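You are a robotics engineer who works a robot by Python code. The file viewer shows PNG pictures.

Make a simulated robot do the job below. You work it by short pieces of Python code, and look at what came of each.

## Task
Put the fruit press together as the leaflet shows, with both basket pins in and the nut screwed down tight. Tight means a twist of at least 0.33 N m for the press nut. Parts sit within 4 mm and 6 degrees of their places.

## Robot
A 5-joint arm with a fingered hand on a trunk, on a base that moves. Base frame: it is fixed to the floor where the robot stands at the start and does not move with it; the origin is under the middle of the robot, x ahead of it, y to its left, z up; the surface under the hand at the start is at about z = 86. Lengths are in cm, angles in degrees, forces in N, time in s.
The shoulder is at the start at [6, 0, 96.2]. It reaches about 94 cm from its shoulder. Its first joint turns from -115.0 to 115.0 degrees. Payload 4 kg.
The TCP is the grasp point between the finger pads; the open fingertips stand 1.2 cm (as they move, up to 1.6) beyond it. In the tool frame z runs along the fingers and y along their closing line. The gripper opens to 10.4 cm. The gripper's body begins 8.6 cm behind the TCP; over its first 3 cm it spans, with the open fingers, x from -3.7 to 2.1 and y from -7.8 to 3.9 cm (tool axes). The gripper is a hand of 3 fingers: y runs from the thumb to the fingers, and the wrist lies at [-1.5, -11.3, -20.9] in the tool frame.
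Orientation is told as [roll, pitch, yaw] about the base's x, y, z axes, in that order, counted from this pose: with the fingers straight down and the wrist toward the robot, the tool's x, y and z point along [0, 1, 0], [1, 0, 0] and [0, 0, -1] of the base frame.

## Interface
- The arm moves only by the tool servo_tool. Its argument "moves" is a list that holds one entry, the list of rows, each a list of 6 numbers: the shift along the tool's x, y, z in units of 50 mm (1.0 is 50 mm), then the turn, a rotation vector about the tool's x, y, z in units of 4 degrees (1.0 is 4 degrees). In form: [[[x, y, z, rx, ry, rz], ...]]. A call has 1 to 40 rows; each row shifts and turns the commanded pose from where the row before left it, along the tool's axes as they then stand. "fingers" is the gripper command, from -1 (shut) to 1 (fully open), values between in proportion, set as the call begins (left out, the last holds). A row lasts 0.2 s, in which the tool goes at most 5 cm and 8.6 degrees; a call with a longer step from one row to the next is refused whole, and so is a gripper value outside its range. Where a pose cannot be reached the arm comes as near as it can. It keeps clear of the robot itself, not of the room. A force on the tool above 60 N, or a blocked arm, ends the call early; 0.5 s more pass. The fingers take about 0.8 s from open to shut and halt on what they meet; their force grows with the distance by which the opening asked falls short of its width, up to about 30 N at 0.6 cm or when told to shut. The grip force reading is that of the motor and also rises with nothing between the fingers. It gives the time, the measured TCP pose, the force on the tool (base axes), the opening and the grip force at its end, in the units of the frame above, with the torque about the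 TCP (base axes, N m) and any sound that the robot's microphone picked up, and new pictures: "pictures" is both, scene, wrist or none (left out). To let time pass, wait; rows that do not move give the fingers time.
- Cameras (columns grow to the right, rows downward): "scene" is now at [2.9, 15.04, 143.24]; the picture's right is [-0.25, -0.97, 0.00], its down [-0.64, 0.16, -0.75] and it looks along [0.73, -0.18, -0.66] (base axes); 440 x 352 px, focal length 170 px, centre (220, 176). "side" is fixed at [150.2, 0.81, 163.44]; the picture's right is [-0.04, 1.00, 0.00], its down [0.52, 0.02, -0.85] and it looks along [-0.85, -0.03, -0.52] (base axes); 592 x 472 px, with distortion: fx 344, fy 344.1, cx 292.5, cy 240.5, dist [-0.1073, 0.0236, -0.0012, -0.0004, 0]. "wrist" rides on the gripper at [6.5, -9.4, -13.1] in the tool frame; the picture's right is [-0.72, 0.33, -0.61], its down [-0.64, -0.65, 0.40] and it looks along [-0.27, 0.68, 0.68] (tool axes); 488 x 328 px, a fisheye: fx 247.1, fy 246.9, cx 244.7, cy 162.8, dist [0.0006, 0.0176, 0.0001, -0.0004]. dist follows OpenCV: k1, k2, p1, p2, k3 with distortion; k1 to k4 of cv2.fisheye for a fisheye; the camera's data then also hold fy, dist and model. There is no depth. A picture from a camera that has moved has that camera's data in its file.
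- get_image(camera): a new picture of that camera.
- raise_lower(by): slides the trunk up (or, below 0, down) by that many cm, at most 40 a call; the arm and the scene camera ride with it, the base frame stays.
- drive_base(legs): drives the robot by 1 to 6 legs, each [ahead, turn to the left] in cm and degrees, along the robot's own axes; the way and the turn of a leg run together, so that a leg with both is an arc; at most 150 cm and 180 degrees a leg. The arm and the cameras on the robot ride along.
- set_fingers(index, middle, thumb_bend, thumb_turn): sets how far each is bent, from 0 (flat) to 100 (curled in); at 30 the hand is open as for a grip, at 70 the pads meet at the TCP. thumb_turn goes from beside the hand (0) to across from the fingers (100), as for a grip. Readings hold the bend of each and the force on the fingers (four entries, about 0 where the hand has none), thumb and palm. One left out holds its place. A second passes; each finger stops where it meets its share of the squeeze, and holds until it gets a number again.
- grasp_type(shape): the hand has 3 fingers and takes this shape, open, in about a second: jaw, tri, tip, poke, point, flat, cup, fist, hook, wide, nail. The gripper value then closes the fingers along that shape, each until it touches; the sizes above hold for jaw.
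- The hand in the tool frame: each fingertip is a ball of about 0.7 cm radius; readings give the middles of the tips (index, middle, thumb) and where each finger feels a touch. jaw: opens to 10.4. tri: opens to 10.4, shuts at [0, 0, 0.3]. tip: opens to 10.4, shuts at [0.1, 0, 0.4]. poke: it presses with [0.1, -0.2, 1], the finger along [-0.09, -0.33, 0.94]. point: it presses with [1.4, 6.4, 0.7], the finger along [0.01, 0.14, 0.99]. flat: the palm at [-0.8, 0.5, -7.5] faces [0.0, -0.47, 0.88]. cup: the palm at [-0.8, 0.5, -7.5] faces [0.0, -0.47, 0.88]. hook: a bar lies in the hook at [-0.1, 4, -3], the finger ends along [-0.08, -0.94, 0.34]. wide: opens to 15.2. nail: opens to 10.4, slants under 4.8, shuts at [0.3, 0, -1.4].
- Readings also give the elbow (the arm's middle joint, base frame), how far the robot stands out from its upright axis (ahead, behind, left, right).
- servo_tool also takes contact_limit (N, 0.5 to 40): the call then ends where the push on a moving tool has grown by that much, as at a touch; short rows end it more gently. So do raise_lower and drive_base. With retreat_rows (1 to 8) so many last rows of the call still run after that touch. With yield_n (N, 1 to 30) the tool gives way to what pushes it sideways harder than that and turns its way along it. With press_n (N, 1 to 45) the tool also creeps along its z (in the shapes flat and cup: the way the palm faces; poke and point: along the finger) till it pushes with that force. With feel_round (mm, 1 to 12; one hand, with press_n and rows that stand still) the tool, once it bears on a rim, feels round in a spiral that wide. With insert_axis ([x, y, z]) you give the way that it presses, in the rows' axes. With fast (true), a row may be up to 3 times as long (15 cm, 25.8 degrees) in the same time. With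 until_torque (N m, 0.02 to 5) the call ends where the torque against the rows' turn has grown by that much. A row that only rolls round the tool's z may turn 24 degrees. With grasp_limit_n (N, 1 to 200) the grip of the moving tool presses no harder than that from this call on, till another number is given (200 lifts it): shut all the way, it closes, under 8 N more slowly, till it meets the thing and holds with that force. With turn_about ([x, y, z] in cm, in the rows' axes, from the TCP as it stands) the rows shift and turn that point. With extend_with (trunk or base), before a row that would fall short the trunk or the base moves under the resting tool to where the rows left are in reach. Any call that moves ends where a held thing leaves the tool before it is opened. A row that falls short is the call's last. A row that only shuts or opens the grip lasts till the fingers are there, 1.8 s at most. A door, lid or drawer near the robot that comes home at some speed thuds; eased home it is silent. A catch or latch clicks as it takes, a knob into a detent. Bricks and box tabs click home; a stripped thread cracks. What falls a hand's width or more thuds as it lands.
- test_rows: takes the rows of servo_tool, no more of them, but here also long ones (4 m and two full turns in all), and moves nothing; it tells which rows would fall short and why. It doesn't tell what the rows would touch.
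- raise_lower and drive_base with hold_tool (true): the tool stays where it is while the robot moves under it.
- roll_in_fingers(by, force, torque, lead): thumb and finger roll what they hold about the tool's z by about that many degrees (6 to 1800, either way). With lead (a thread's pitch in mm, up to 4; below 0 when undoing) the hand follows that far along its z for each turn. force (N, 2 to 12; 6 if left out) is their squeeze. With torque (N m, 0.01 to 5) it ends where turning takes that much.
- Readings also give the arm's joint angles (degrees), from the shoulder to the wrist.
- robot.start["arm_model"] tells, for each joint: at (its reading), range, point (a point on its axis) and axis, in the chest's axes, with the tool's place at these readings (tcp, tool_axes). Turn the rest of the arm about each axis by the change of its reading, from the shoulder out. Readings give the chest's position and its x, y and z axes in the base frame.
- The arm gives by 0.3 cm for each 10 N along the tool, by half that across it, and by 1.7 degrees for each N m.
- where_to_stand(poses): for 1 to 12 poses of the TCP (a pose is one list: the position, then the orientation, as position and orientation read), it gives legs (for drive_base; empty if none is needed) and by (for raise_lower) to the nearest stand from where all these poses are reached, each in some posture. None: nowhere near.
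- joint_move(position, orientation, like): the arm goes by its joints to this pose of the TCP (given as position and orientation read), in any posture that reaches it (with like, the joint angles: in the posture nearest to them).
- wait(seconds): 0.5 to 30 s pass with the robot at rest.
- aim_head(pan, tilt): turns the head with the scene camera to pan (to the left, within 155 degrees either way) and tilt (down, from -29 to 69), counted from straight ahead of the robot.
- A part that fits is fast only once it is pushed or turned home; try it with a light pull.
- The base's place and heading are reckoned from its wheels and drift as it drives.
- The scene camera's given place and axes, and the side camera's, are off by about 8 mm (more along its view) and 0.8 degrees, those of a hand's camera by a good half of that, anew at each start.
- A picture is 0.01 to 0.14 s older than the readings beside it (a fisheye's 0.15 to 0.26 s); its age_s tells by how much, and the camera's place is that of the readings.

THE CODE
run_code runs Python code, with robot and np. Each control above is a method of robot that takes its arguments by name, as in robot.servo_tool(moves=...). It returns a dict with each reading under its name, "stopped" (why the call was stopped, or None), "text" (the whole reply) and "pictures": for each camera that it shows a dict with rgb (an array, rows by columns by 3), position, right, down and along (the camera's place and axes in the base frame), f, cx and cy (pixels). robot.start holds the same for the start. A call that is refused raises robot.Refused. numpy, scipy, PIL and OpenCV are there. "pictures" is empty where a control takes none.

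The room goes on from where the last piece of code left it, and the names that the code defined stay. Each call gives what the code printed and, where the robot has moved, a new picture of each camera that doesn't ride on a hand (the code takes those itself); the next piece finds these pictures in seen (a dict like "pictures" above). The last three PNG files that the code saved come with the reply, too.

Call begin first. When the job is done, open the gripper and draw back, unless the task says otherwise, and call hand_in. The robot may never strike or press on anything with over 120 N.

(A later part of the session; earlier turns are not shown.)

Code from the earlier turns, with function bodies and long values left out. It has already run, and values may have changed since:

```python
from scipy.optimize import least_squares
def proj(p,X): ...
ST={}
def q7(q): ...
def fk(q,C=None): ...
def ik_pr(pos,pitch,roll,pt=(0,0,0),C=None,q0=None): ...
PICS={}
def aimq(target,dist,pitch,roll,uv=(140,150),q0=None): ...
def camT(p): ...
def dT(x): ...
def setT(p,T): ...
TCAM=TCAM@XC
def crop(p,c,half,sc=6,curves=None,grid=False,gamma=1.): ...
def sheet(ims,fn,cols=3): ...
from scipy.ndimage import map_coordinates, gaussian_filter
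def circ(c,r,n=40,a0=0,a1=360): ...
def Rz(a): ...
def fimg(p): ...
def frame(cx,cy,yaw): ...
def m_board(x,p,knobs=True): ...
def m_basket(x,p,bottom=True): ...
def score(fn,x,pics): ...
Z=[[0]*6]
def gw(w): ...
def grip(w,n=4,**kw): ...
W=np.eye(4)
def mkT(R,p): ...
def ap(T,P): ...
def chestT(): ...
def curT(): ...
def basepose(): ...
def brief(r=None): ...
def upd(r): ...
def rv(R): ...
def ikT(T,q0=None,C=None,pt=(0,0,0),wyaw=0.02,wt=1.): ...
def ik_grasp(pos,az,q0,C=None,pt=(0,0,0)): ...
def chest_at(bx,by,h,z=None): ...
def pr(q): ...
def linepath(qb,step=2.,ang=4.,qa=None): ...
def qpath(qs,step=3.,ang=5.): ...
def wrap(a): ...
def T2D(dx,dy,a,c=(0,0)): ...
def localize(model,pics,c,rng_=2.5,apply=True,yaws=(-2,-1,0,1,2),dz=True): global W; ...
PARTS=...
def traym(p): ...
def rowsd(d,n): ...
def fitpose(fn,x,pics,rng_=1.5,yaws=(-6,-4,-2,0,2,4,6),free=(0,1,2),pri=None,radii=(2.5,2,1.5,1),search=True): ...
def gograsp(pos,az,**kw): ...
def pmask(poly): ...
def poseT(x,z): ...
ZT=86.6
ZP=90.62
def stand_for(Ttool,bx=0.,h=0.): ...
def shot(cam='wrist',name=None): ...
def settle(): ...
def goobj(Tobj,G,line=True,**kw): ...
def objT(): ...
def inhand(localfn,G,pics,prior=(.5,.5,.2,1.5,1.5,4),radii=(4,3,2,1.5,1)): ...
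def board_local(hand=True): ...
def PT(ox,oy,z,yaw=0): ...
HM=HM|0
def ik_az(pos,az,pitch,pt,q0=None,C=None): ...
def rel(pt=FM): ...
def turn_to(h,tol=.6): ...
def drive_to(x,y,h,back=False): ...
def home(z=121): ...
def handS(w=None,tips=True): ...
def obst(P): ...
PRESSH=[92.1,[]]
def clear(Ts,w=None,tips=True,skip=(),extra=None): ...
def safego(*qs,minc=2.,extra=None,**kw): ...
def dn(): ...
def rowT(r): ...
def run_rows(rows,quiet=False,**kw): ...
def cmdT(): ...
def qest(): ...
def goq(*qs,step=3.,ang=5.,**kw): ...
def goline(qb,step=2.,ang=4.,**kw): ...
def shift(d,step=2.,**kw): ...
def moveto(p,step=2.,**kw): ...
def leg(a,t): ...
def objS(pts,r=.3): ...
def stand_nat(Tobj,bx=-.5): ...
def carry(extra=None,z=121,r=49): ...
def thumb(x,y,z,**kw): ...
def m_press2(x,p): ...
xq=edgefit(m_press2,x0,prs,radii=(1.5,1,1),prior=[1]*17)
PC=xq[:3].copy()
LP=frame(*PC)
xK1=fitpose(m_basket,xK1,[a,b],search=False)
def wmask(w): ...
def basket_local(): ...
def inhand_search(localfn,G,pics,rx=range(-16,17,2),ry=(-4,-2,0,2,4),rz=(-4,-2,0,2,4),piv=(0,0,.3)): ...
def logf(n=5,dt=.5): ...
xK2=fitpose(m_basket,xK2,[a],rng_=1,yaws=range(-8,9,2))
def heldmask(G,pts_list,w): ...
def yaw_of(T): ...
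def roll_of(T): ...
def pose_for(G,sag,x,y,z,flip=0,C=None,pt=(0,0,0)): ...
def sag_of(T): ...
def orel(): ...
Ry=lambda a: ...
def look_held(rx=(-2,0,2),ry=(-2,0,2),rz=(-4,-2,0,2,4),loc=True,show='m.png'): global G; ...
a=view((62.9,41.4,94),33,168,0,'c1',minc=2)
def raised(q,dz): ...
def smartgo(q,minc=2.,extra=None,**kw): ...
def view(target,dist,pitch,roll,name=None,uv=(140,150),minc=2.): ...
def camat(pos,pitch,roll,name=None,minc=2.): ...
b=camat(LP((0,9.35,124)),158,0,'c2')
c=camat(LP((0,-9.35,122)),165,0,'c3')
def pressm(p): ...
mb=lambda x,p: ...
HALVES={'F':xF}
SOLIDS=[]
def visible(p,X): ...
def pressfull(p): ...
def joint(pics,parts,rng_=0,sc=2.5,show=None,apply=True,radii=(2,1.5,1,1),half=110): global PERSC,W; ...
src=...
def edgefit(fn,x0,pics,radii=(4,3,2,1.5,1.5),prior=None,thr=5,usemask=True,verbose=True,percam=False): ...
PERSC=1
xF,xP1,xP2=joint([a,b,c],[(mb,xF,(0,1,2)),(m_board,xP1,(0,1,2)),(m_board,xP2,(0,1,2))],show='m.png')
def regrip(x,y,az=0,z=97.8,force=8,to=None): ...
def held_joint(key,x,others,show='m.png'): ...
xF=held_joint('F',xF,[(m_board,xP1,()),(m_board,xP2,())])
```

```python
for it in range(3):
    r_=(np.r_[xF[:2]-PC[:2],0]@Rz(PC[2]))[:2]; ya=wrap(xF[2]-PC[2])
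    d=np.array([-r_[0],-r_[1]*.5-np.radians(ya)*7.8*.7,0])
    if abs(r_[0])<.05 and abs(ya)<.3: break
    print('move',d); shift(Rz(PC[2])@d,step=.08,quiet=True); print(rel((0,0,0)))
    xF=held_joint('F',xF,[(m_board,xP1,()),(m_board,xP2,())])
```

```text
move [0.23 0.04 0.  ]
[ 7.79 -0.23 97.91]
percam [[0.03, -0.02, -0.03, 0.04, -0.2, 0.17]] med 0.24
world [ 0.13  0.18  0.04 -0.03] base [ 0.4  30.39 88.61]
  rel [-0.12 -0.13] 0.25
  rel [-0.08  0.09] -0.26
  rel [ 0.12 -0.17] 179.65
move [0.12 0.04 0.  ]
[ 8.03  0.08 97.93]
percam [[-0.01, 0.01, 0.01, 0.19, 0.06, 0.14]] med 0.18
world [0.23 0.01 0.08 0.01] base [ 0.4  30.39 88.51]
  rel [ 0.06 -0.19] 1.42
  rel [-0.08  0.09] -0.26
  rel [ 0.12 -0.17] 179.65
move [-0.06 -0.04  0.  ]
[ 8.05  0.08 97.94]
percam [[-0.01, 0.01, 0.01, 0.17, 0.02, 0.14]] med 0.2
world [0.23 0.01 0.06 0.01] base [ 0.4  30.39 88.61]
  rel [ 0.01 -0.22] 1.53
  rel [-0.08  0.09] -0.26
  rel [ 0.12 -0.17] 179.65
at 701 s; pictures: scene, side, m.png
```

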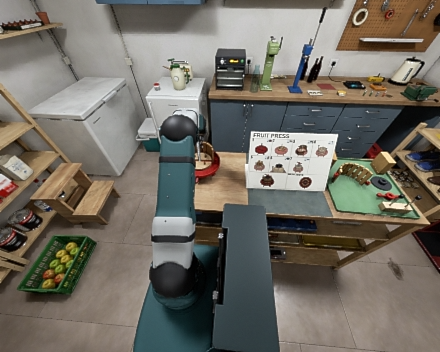

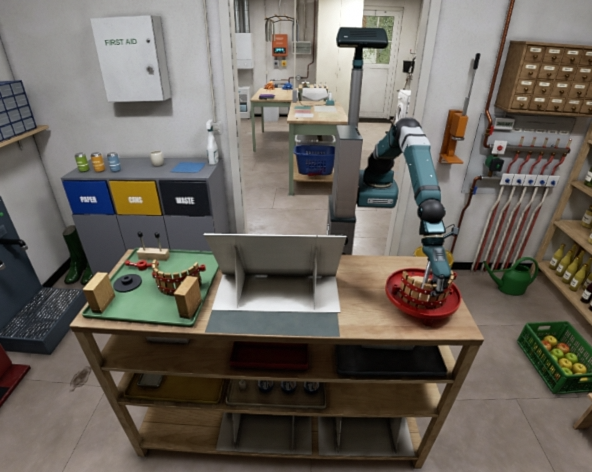

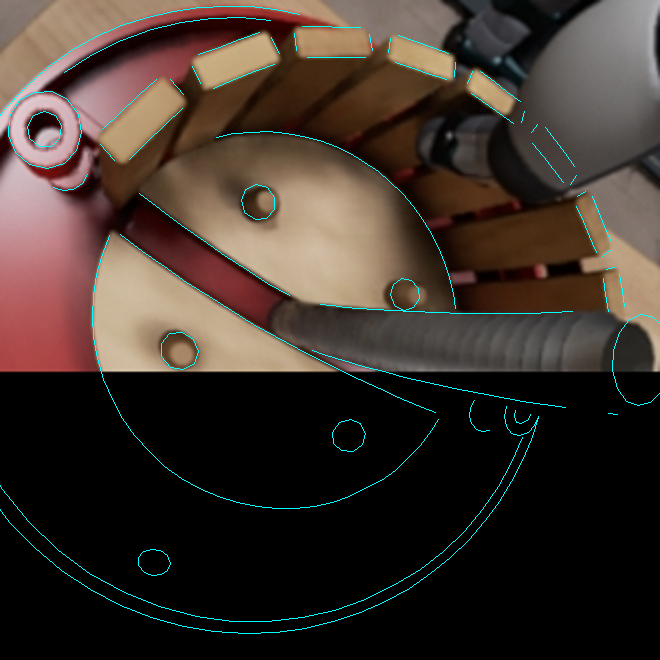

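```python
shift(Rz(PC[2])@[.9,0,-.1],step=.15,quiet=True)
grip(3.0,6); xF[:2]+=[.6,0]
settle(); b=shot(); b['mask']=wmask(3); b['vis']=lambda X:np.ones(len(X),bool)
xF=fitpose(mb,xF,[b],rng_=.75,yaws=(-4,-2,0,2,4)); HALVES['F']=xF
xF=joint([b],[(mb,xF,(0,1,2)),(m_board,xP1,(0,1,2)),(m_board,xP2,())],show='m.png',apply=False,half=150)[0]; HALVES['F']=xF; brief()
```

```text
fit [63.86 40.98  4.82] sd [0.01 0.01 0.07] n [85] med 0.27
percam [[-0.02, 0.02, 0.02, 0.13, -0.01, 0.12]] med 0.21
world [ 0.17  0.07 -0.03  0.02] base [ 0.4  30.39 88.51]
  rel [ 0.79 -0.5 ] 3.62
  rel [-0.04 -0.2 ] 0.27
  rel [ 0.12 -0.17] 179.65
t 704.9 pos [71.86 41.65 97.91] ori [ 1.4 -0.1  1.2] F [-0.1, 0.5, 0.0] M [0.03, -0.01, 0.01] w 3.18 gf 0.0 q [85.7 48.3 73.  21.5  2.2] stop: None
at 705 s; pictures: scene, side, m.png
```

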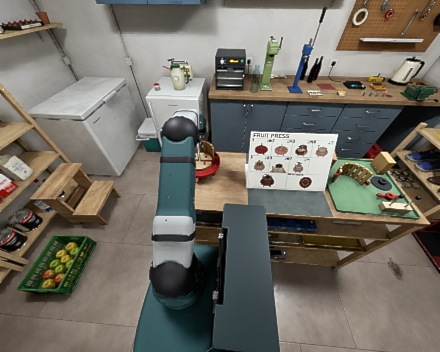

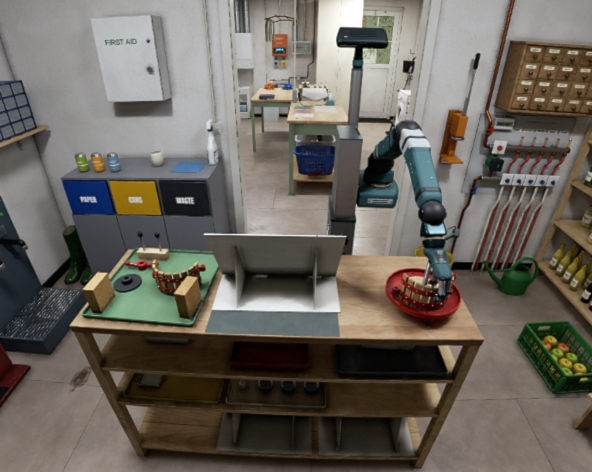

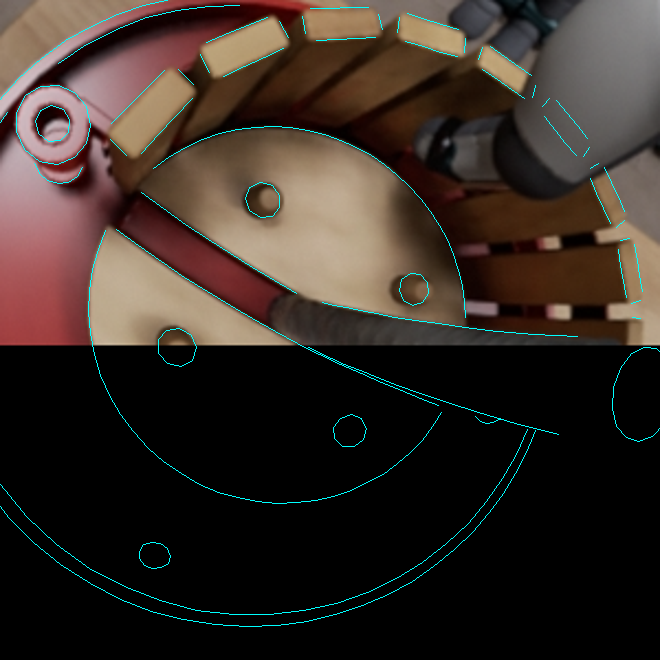

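```python
xP1[:3]=[*LP((-.04,-.2,0))[:2],PC[2]+.2]
shift((0,0,5),step=1,quiet=True); shift((1.5,0,5),quiet=True); upd(robot.grasp_type(shape='jaw')); grip(3.4)
gograsp(LP((8.65,.12,102)),PC[2]+3.6,quiet=True); gograsp(LP((8.65,.12,97.8)),PC[2]+3.6,step=.6,contact_limit=3,quiet=True); assert not ST['stopped']
upd(robot.servo_tool(moves=[Z*8],fingers=-1,grasp_limit_n=10)); logf(1)
oth=[(m_board,xP1,()),(m_board,xP2,())]
xF=held_joint('F',xF,oth)
gograsp(LP((8.65,.12,97.78)),PC[2]-.5,ang=.7,quiet=True); logf(1)
settle(); b=shot(); b['mask']=wmask(1.1); xF=fitpose(mb,xF,[b],rng_=.5,yaws=(-4,-3,-2,-1,0)); HALVES['F']=xF
xF=held_joint('F',xF,oth)
```

```text
717.2 0.34 9.3 [7.0, 2.5] 9.8 [[0.55, 0.71, 0.42], [-1.1, 0.84, 0.41], [-0.01, -1.06, 0.29]] [69.0, 69.0, 68.0, 100.0] [-0.4, 0.7, 0.4] [0.01, -0.04, -0.01]
percam [[-0.04, 0.03, 0.04, 0.18, 0.12, 0.08]] med 0.22
world [ 0.1  -0.05 -0.13  0.04] base [ 0.4  30.39 88.51]
  rel [ 0.74 -0.46] 3.69
  rel [-0.04 -0.2 ] 0.2
  rel [ 0.12 -0.17] 179.65
720.7 0.33 10.5 [6.6, 3.7] 10.2 [[0.55, 0.71, 0.42], [-1.13, 0.87, 0.33], [-0.01, -1.06, 0.29]] [69.0, 69.0, 68.0, 100.0] [0.1, -0.3, -0.2] [-0.03, -0.03, 0.02]
fit [63.85 41.22  4.01] sd [0.01 0.01 0.07] n [82] med 0.2
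percam [[-0.0, 0.01, 0.0, 0.2, 0.14, 0.09]] med 0.19
world [ 0.24  0.08 -0.06  0.  ] base [ 0.4  30.39 88.51]
  rel [ 0.76 -0.29] 2.86
  rel [-0.04 -0.2 ] 0.2
  rel [ 0.12 -0.17] 179.65
at 722 s; pictures: scene, side, m.png
```

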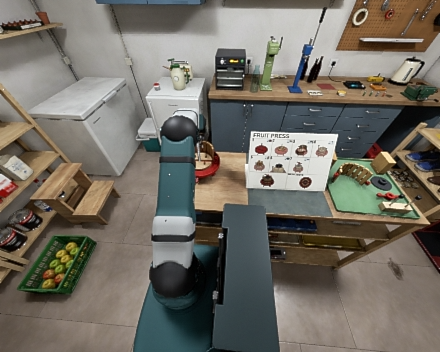

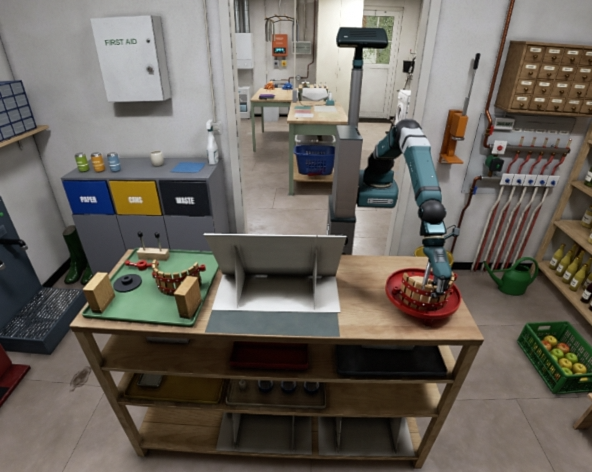

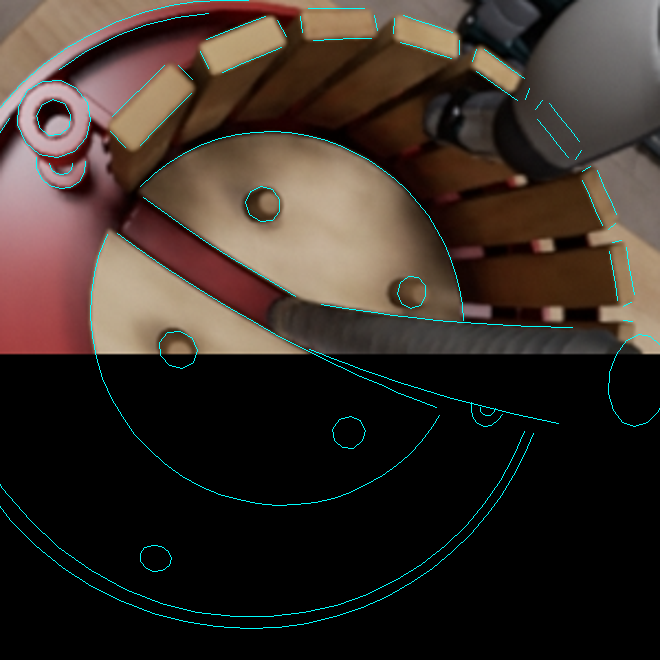

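```python
def meas(key,x,show='m.png',yaws=(-3,-2,-1,0,1,2,3),d=(0,0)):
    x=x.copy(); x[:2]+=(Rz(PC[2])@[d[0],d[1],0])[:2]
    settle(); b=shot(); b['mask']=wmask(max(1.1,ST['grip_width'])); best=(-1,x)
    for a_ in yaws:
        for dx in np.arange(-.5,.51,.25):
            for dy in np.arange(-.75,.76,.25):
                y=x.copy(); y[:3]+=[dx,dy,a_]; s_=score(mb,y,[b])
                if s_>best[0]: best=(s_,y)
    HALVES[key]=best[1]
    y=joint([b],[(mb,best[1],(0,1,2))]+oth,show=show,apply=False,half=150,radii=(3,2,1.5,1))[0]; HALVES[key]=y; return y
shift(Rz(PC[2])@[.6,0,0],step=.15,quiet=True); xF=meas('F',xF,d=(.5,0))
shift(Rz(PC[2])@[-.8,0,0],step=.15,quiet=True); xF=meas('F',xF,d=(-.7,0)); logf(1)
```

```text
percam [[0.0, 0.0, -0.0, 0.08, 0.05, 0.0]] med 0.2
world [ 0.25  0.07 -0.32 -0.  ] base [ 0.4  30.39 88.51]
  rel [ 1.31 -0.04] 1.07
  rel [-0.04 -0.2 ] 0.2
  rel [ 0.12 -0.17] 179.65
percam [[-0.03, 0.02, 0.03, 0.18, -0.02, 0.15]] med 0.22
world [ 0.17  0.03 -0.12  0.03] base [ 0.4  30.39 88.61]
  rel [ 0.49 -0.11] 1.18
  rel [-0.04 -0.2 ] 0.2
  rel [ 0.12 -0.17] 179.65
725.8 0.34 10.7 [6.9, 3.0] 10.4 [[0.55, 0.71, 0.42], [-1.03, 0.84, 0.4], [0.08, -1.11, 0.24]] [69.0, 69.0, 68.0, 100.0] [-0.6, 0.0, -1.1] [0.03, -0.01, -0.02]
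at 726 s; pictures: scene, side, m.png
```

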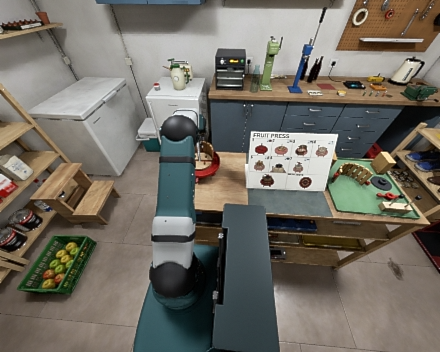

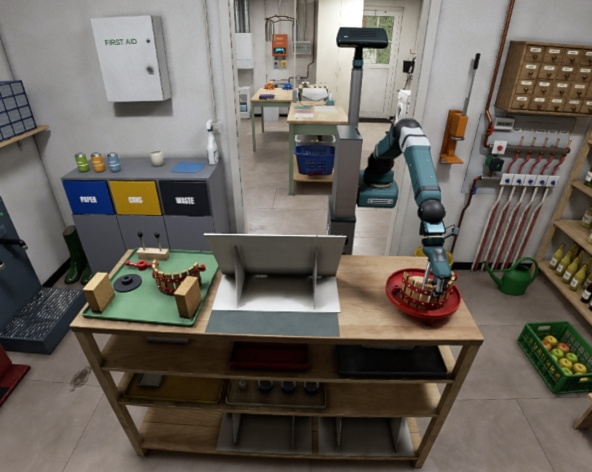

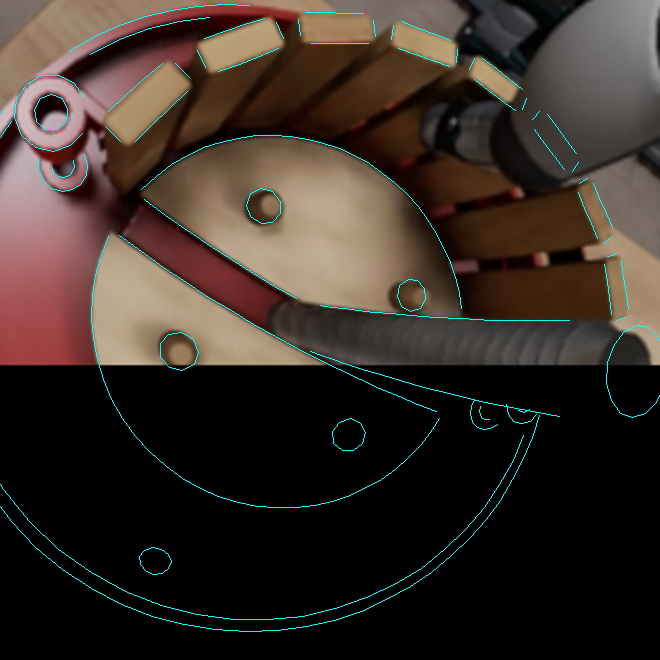

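```python
p_=cmdT()[:3,3]
gograsp(p_+Rz(PC[2])@[.6,-.04,0],PC[2]-2.3,step=.15,quiet=True); xF=meas('F',xF,d=(.5,0))
shift(Rz(PC[2])@[-.8,0,0],step=.15,quiet=True); xF=meas('F',xF,d=(-.7,0))
```

```text
percam [[-0.02, 0.02, 0.02, 0.23, 0.09, 0.12]] med 0.24
world [ 0.13  0.   -0.2   0.02] base [ 0.4  30.39 88.51]
  rel [0.99 0.12] -0.47
  rel [-0.04 -0.2 ] 0.2
  rel [ 0.12 -0.17] 179.65
percam [[-0.01, 0.01, 0.01, 0.16, -0.03, 0.13]] med 0.18
world [ 0.16  0.08 -0.2   0.01] base [ 0.4  30.39 88.61]
  rel [ 0.38 -0.09] 0.6
  rel [-0.04 -0.2 ] 0.2
  rel [ 0.12 -0.17] 179.65
at 730 s; pictures: scene, side, m.png
```

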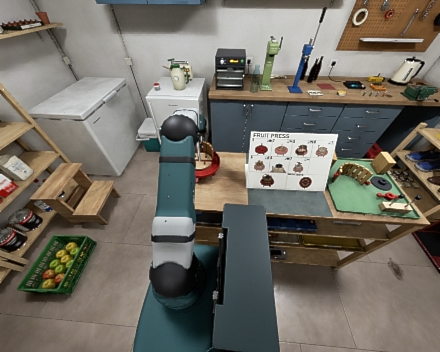

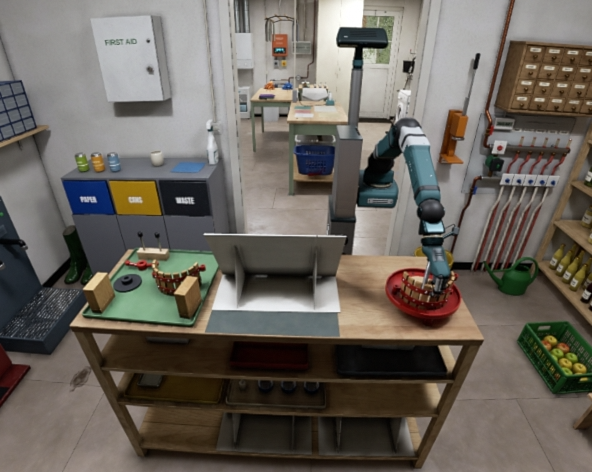

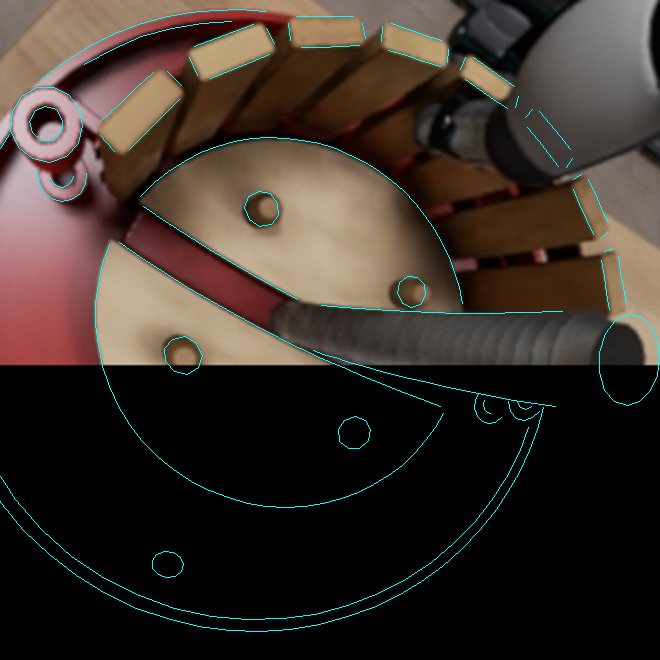

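```python
p_=cmdT()[:3,3]
gograsp(p_+Rz(PC[2])@[-.36,.03,0],PC[2]-3.6,step=.08,quiet=True); xF=meas('F',xF,d=(-.35,0))
grip(3.2,6); xF=meas('F',xF)
shift((.5,0,5),step=.7,contact_limit=3,quiet=True); shift((0,0,11),quiet=True); grip(10.3)
def survey(parts,show='m.png',**kw):
    a=view((62.9,41.4,94),33,168,0,'c1'); b=camat(LP((0,9.35,125)),158,0,'c2'); c=camat(LP((0,-9.35,123)),165,0,'c3')
    o=joint([a,b,c],parts,show=show,**kw)
    sheet([crop(p,LP((0,s_*9.35,95)),22,10,gamma=.75,curves=[LP((0,s_*9.35,z)) for z in(92,)]) for p,s_ in((b,1),(c,-1))],'m2.png',3); return o
xF,xP1,xP2=survey([(mb,xF,(0,1,2)),(m_board,xP1,(0,1,2)),(m_board,xP2,(0,1,2))]); HALVES['F']=xF
```

```text
percam [[0.01, -0.01, -0.02, 0.13, -0.19, 0.21]] med 0.22
world [ 0.04  0.06 -0.16 -0.02] base [ 0.4  30.39 88.61]
  rel [ 0.11 -0.25] 1.6
  rel [-0.04 -0.2 ] 0.2
  rel [ 0.12 -0.17] 179.65
percam [[-0.01, 0.01, 0.01, 0.21, 0.06, 0.11]] med 0.24
world [ 0.09 -0.04 -0.14  0.01] base [ 0.4  30.39 88.51]
  rel [ 0.07 -0.21] 1.65
  rel [-0.04 -0.2 ] 0.2
  rel [ 0.12 -0.17] 179.65
percam [[-0.02, 0.01, -0.01, 0.1, -0.02, -0.03], [-0.11, -0.05, 0.15, -0.15, 0.1, -0.2], [0.08, 0.06, -0.02, 0.01, -0.01, 0.04]] med 0.22
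world [ 0.07 -0.   -0.78  0.08] base [ 0.49 29.55 89.29]
  rel [ 0.06 -0.17] 2.56
  rel [-0.06 -0.21] 0.66
  rel [ 0.12 -0.11] -179.52
at 750 s; pictures: scene, side, m.png, m2.png
```

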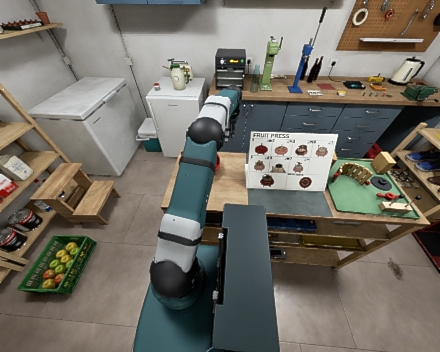

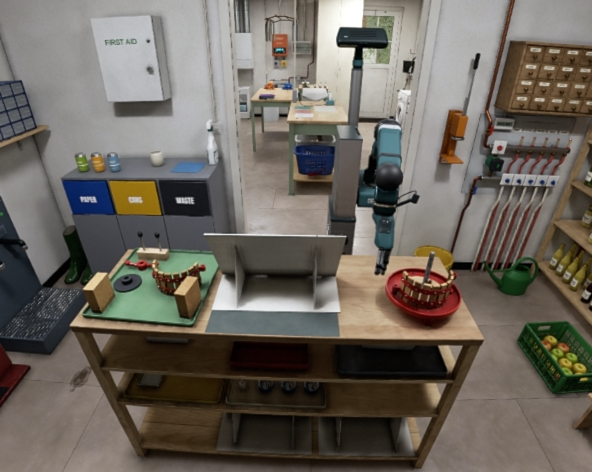

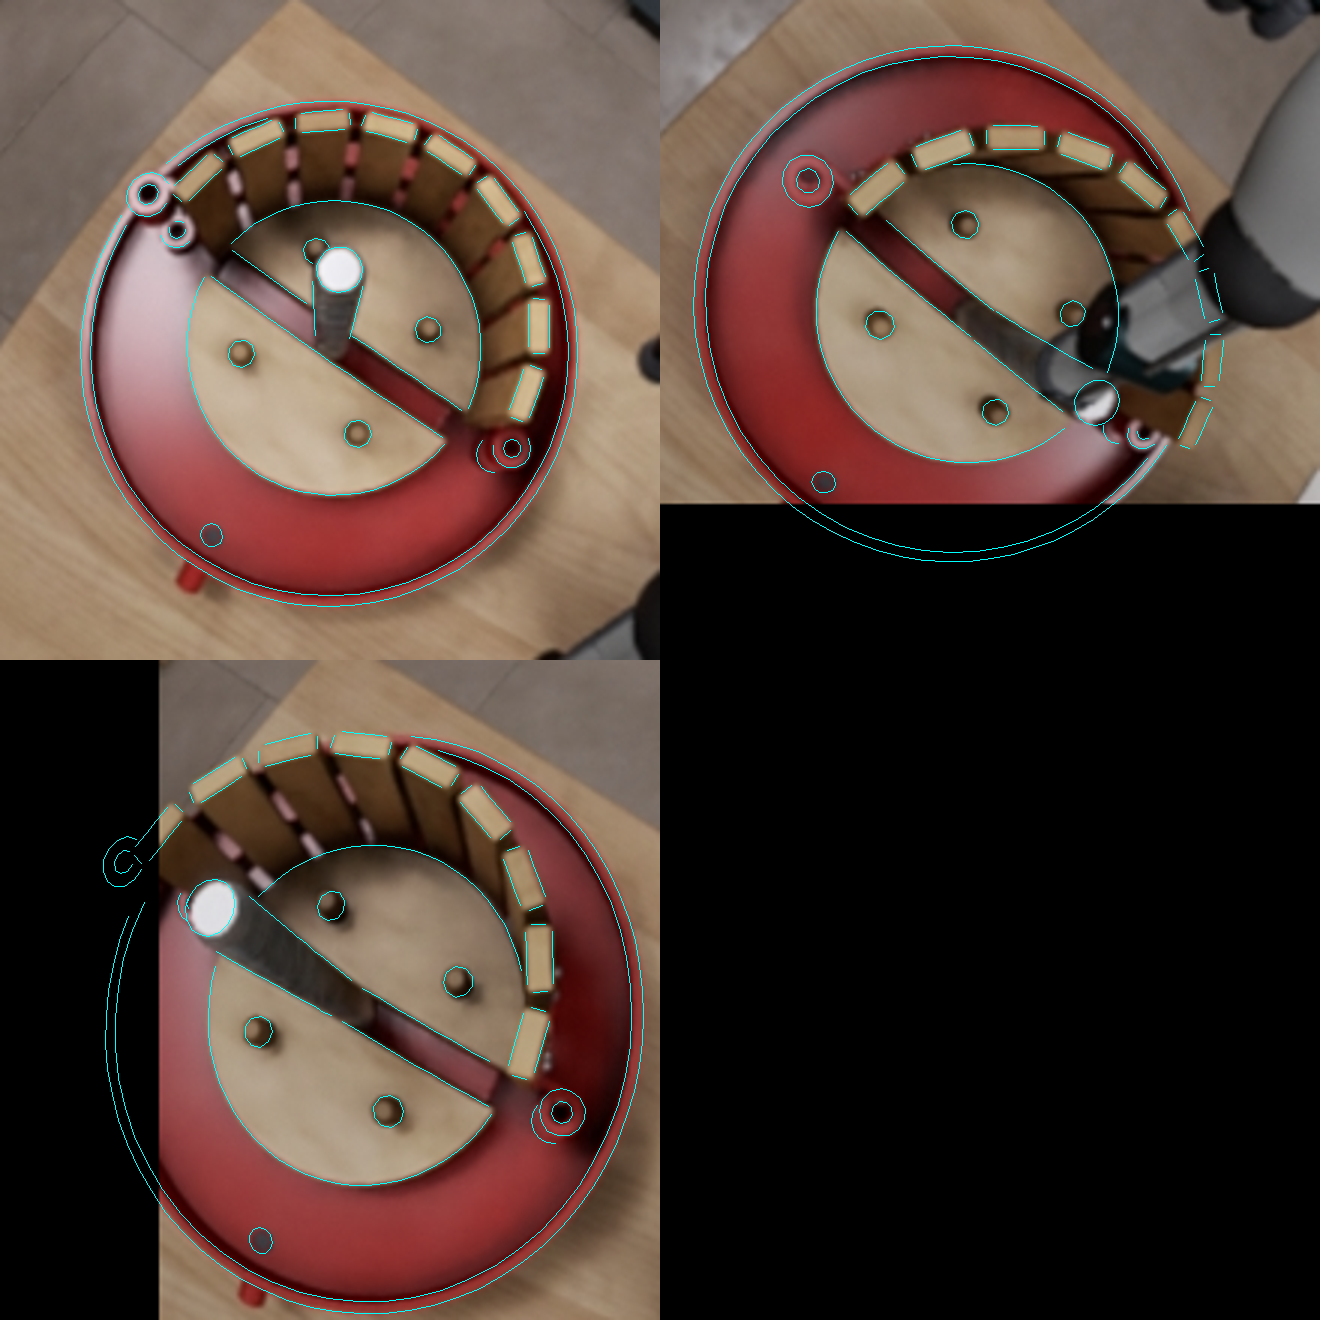

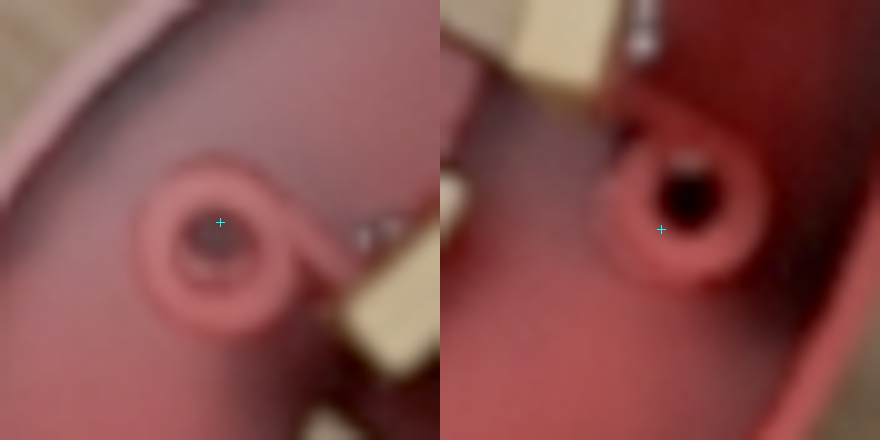

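```python
xP1[2]=PC[2]; xP2[2]=PC[2]+180
a,b,c=PICS['c1'],PICS['c2'],PICS['c3']
xF,xP1,xP2=joint([a,b,c],[(mb,xF,(0,1,2)),(m_board,xP1,(0,1)),(m_board,xP2,(0,1))]); HALVES['F']=xF
def lugs(x): L=frame(*x[:3]); return [((L((0,s_*9.37,0))-LP((0,0,0)))@Rz(PC[2]))[:2] for s_ in(1,-1)]
print(lugs(xF))
_obst=obst
def obst(P):
    D=_obst(P)
    for k,x in HALVES.items():
        Q=(P-[x[0],x[1],0])@Rz(x[2]); rr=np.hypot(Q[:,0],Q[:,1]); dd=np.where(Q[:,0]>0,np.maximum(abs(rr-7.7)-.55,0),np.maximum(np.hypot(Q[:,0],abs(Q[:,1])-7.7)-.5,0))
        D['half'+k]=np.hypot(dd,np.maximum(Q[:,2]-x[3],0))
        D['lug'+k]=np.hypot(np.maximum(np.hypot(Q[:,0],Q[:,1]-9.37)-.95,0),np.maximum(np.maximum(Q[:,2]-x[9],x[9]-1.8-Q[:,2]),0))
    return D
PRESSH[1]=[(7.1,93.8)]
TIP=np.array([0,0,.33])
q,e,gam=ik_grasp(LP((.1,-9.42,92.15)),PC[2]-22,qest(),pt=TIP); print(q,gam)
S_=handS(3.2); P_=ap(fk(q),S_[:,:3]); D_=obst(P_)
for k in('halfF','spindle','leaf'): print(k,(D_[k]-S_[:,3]).reshape(-1,5).min(1))
```

```text
percam [[0.04, 0.02, 0.01, 0.01, 0.01, -0.01], [-0.04, -0.01, 0.01, -0.05, 0.15, -0.04], [0.0, -0.01, -0.02, -0.03, 0.09, -0.0]] med 0.22
world [ 0.02 -0.04  0.35  0.  ] base [ 0.4  29.98 88.94]
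  rel [ 0.06 -0.16] 2.21
  rel [-0.05 -0.21] 0.0
  rel [ 0.13 -0.12] -180.0
[array([-0.3,  9.2]), array([ 0.42, -9.52])]
[94.89 40.45 99.73  1.28 18.88] 11.629892017989121
halfF [ 1.33  1.29  5.75  9.54  8.17 10.24  2.05  3.79  1.05  0.81  1.68  2.2   2.98]
spindle [ 7.4   8.37  9.01  9.7   6.24  5.59  9.72 11.46  7.1   8.48  9.35  9.87 10.65]
leaf [15.79 13.01 13.32 14.29 17.57 24.11 16.01 14.04 17.38 18.58 17.57 17.05 16.04]
at 750 s; pictures: none, as the robot has not moved
```

```python
def gotip(pos,az,**kw):
    q,e,gam=ik_grasp(np.array(pos,float),az,qest(),pt=TIP); assert e<.1,(q,e); return goline(q,**kw)
q,e,gam=ik_grasp(LP((.2,-10,108)),PC[2]-22,qest(),pt=TIP); smartgo(q,quiet=True)
upd(robot.grasp_type(shape='tip')); grip(3.5); print(ST['fingertips'])
gotip(LP((.2,-9.8,96)),PC[2]-22,step=1,contact_limit=3,quiet=True); assert not ST['stopped']
gotip(LP((.2,-9.42,92.15)),PC[2]-22,step=.3,contact_limit=2.5); print(ST['finger forces'],ST.get('touch'))
settle(); a=shot()
if not ST['stopped']:
    upd(robot.servo_tool(moves=[Z*10],fingers=-1,grasp_limit_n=5)); logf(1); print(ST['touch'])
b=shot()
sheet([crop(p,(230,205),(70,60),6,gamma=.7) for p in(a,b)],'m.png',2)
```

```text
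[[-0.01, 2.43, 0.33], [-0.85, -0.43, -4.75], [0.0, -2.57, 0.23]]
t 765.3 pos [63.09 31.82 92.43] ori [ 11.4   0.1 -20.7] F [-0.3, -0.3, -0.3] M [-0.01, -0.02, 0.06] w 3.35 gf 0.0 q [95.1 40.3 99.9  1.3 18.5] stop: None 
   meas-cmd [-0.19 -0.12 -0.04] [-0.19  0.18  0.12]
[0.0, 0.0, 0.0, 0.0, 0.0, 0.0] [[0.62, 0.22, 0.43], [-0.94, 0.31, 0.36], [0.03, -0.51, 0.35]]
769.0 1.43 4.6 [4.6, 0.1] 4.3 [[0.02, 1.33, 0.46], [-0.91, -0.22, -5.67], [0.02, -1.47, 0.18]] [65.0, 100.0, 64.0, 100.0] [-0.3, 0.1, -0.4] [0.0, 0.01, 0.01]
[[0.09, 0.82, 0.25], None, [0.03, -0.8, 0.3]]
at 769 s; pictures: scene, side, m.png
```

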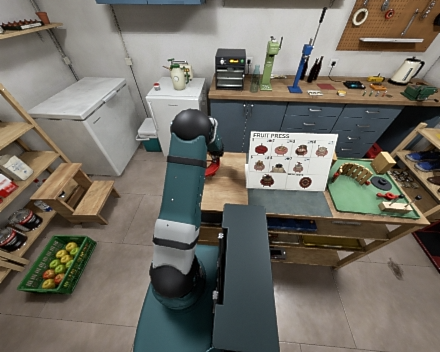

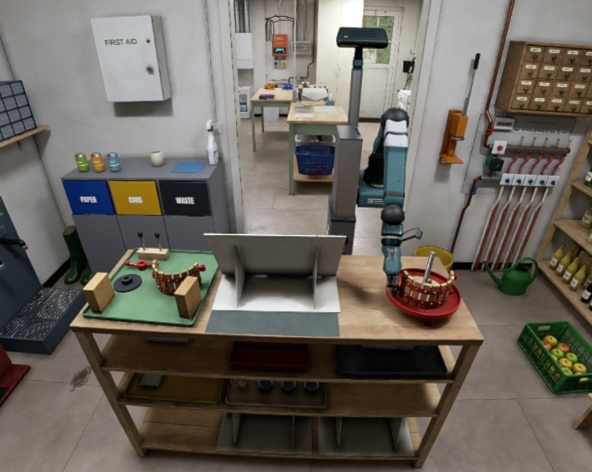

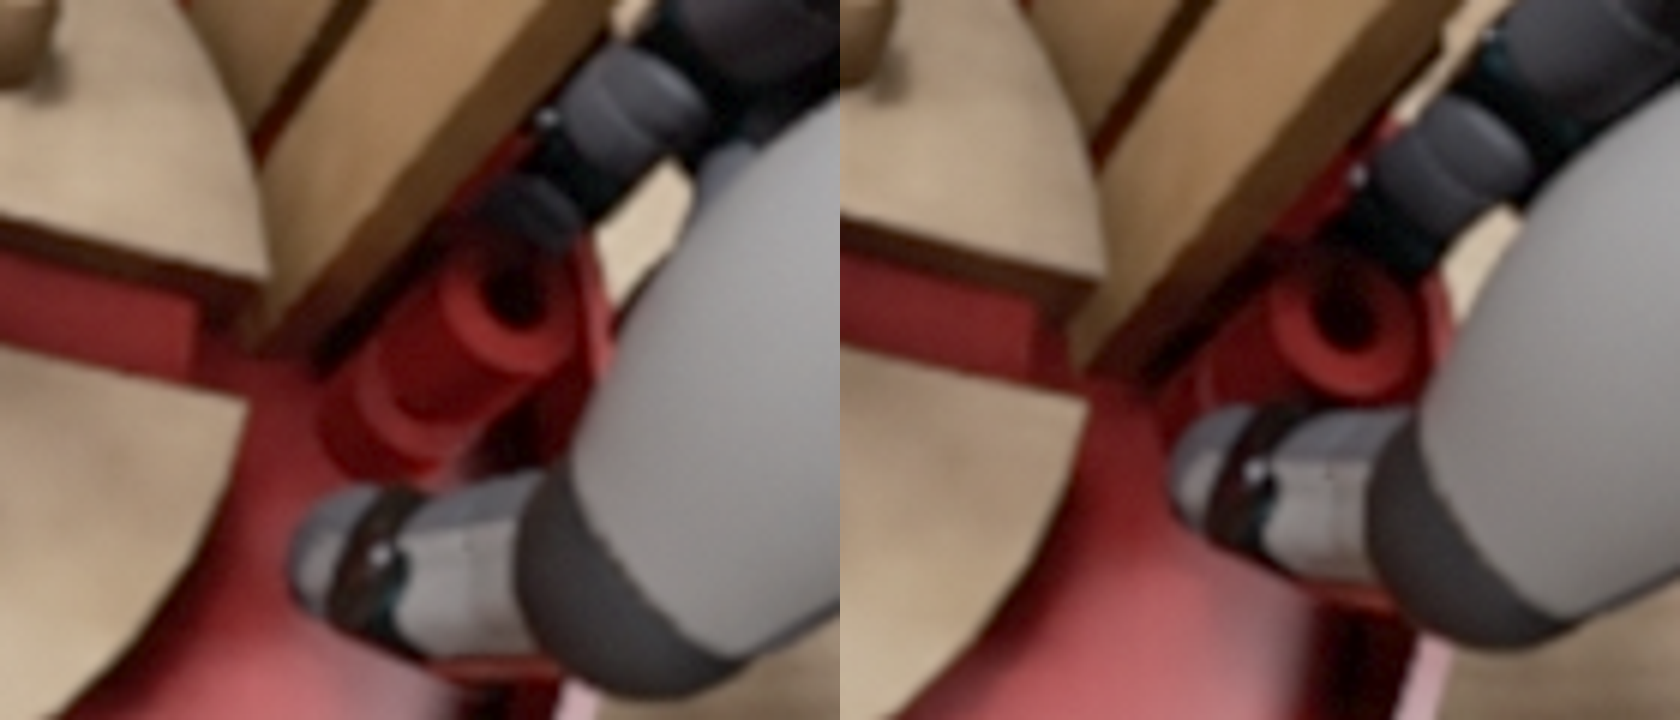

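```python
grip(3.5,6); settle(); d=shot(); sheet([crop(d,(230,205),(70,60),6,gamma=.7)],'m0.png')
shift((0,-.5,4),step=.5,contact_limit=3,quiet=True); assert not ST['stopped']; shift((0,-1,12),quiet=True); upd(robot.grasp_type(shape='jaw'))
xF[:3]=PC+[-.1,-.05,.5]
xF,xP1,xP2=survey([(mb,xF,(0,1,2)),(m_board,xP1,(0,1)),(m_board,xP2,(0,1))]); HALVES['F']=xF; print(lugs(xF))
```

```text
percam [[-0.01, -0.05, -0.07, -0.03, 0.08, -0.12], [-0.07, 0.01, 0.07, -0.24, 0.18, -0.12], [0.06, 0.05, 0.04, 0.03, -0.0, 0.05]] med 0.22
world [-0.03 -0.01  0.13  0.03] base [ 0.4  30.12 88.81]
  rel [-0.03 -0.04] 0.49
  rel [-0.05 -0.19] 0.0
  rel [ 0.13 -0.12] -180.0
[array([-0.11,  9.33]), array([ 0.05, -9.41])]
at 783 s; pictures: scene, side, m0.png, m.png, m2.png
```

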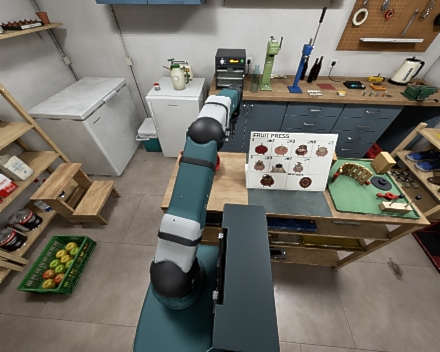

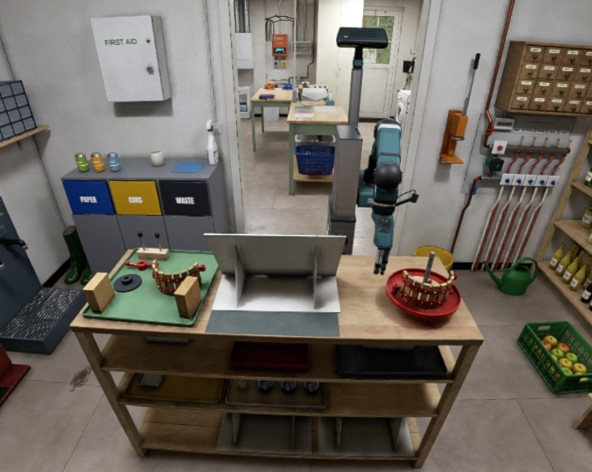

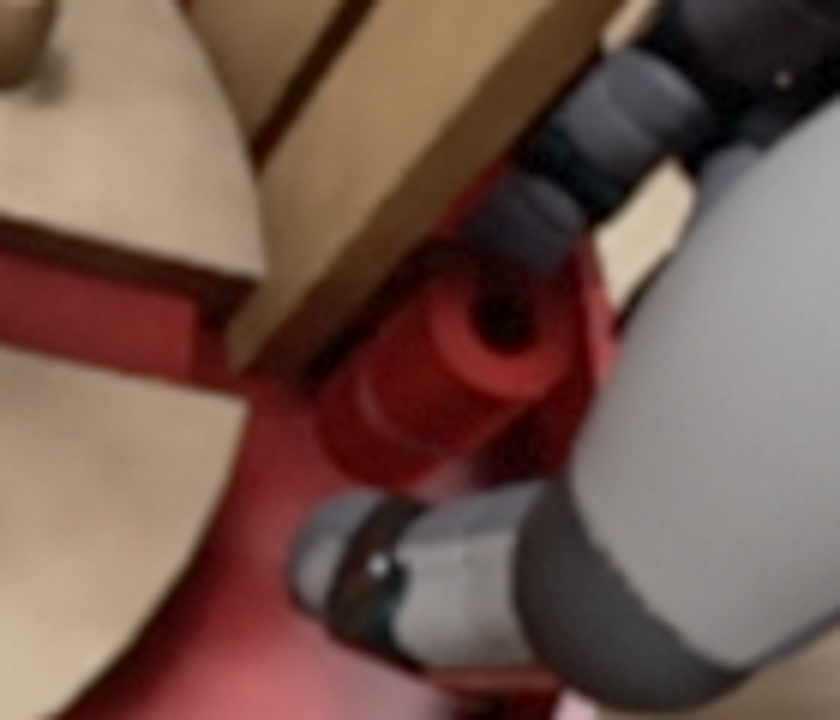

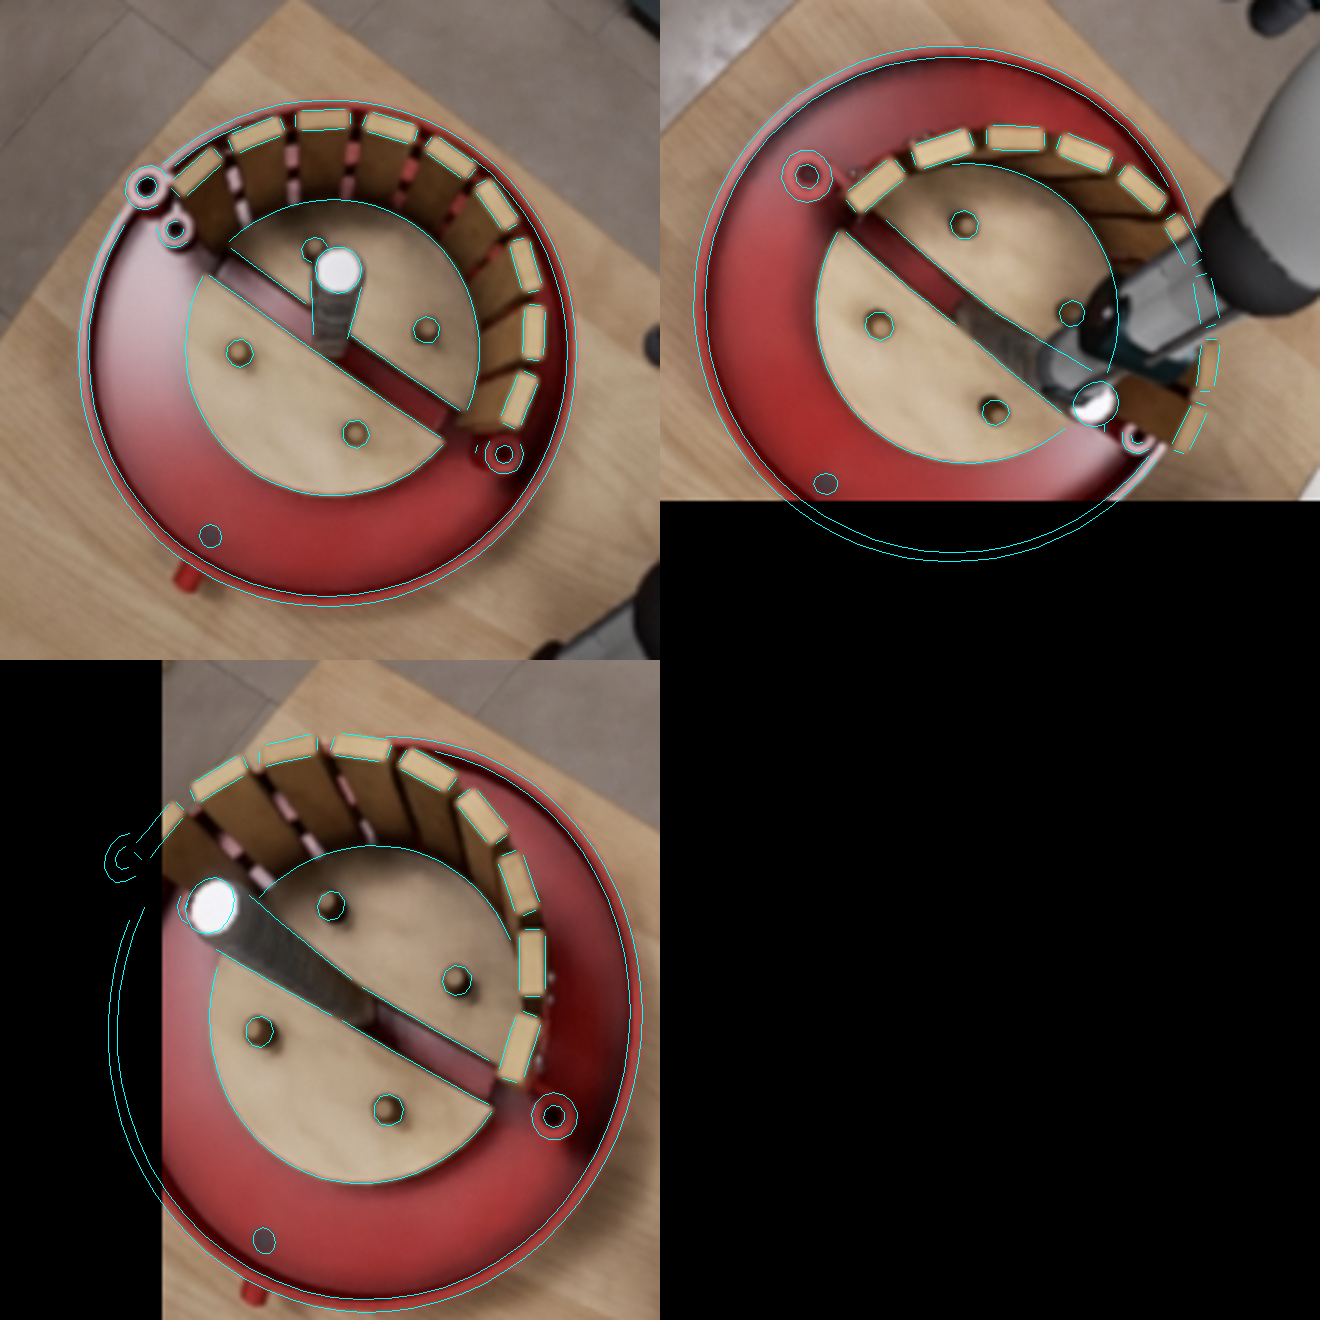

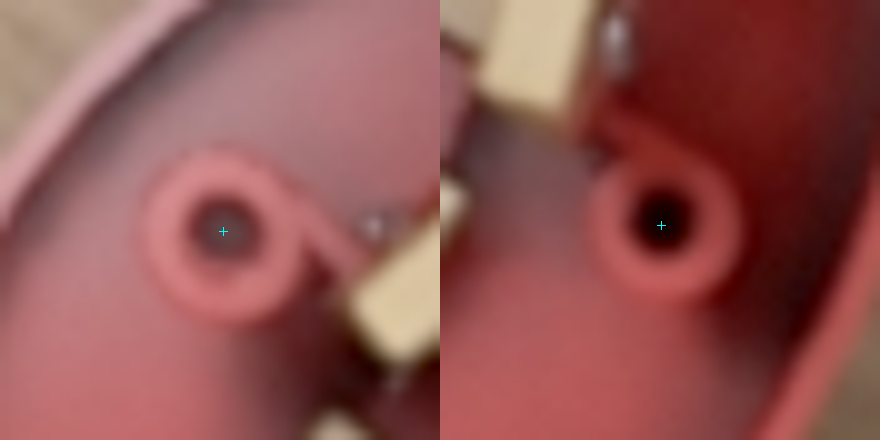

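```python
def home(z=121):
    C=chestT(); q,e=ik_pr(ap(C,(48,1.5,0))*[1,1,0]+[0,0,z],143,0); q1=q.copy(); q1[0]=qest()[0]; smartgo(q1,quiet=True); safego(q,minc=2,quiet=True)
home(); drive_to(0.3,-47,0,back=True); upd(robot.aim_head(pan=-10,tilt=52))
a=view((58,-48,88),39,165,0,'a1'); b=view((58,-48,88),40,150,50,'a2')
localize(traym,[a,b],(55,-50),rng_=3.5)
xK1[4:8]=xK2[4:8]; xK1[11:13]=[.9,.42]
xK1=fitpose(m_basket,xK1,[a,b],search=False); PARTS['K1']=(m_basket,xK1); LK=frame(*xK1[:3])
for z in(114,118,122):
    C=chestT(); C[2,3]=z
    for h in(93.8,99): print(z,h,ik_grasp(LK((7.6,-.25,h)),xK1[2]+180,[0,70,40,100,-170],C))
sheet([crop(p,(58,-50,90),(130,140),3,curves=traym(p),grid=True) for p in(a,b)],'m.png',2)
```

```text
base [  0.01 -45.71   0.41] t 801.2
fit [-0.21  1.77 -0.29 -0.06] sd [0.04 0.05 0.06 0.04] n [343, 368] med 0.19
base now [  0.21 -47.75   0.8 ]
fit [ 55.43 -42.44  -2.77] sd [0.01 0.01 0.07] n [177, 155] med 0.37
114 93.8 (array([  -5.5 ,   71.85,   34.91,  110.81, -168.37]), np.float64(2.0734444363444277e-12), np.float64(7.064174591257049))
114 99 (array([  -5.49,   67.55,   34.78,  115.  , -168.44]), np.float64(0.17901493037736174), np.float64(6.981091712945596))
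118 93.8 (array([  -5.5 ,   75.62,   34.1 ,  107.87, -168.37]), np.float64(2.7100477536497753e-14), np.float64(7.064054672027973))
118 99 (array([  -5.5 ,   70.92,   34.77,  111.89, -168.37]), np.float64(1.6593112462808557e-10), np.float64(7.064210566963386))
122 93.8 (array([  -5.5 ,   80.51,   31.04,  106.04, -168.37]), np.float64(2.980806823508146e-14), np.float64(7.063934752766439))
122 99 (array([  -5.5 ,   74.38,   34.56,  108.65, -168.37]), np.float64(6.76735961773384e-14), np.float64(7.0640906478002))
at 809 s; pictures: scene, side, m.png
```

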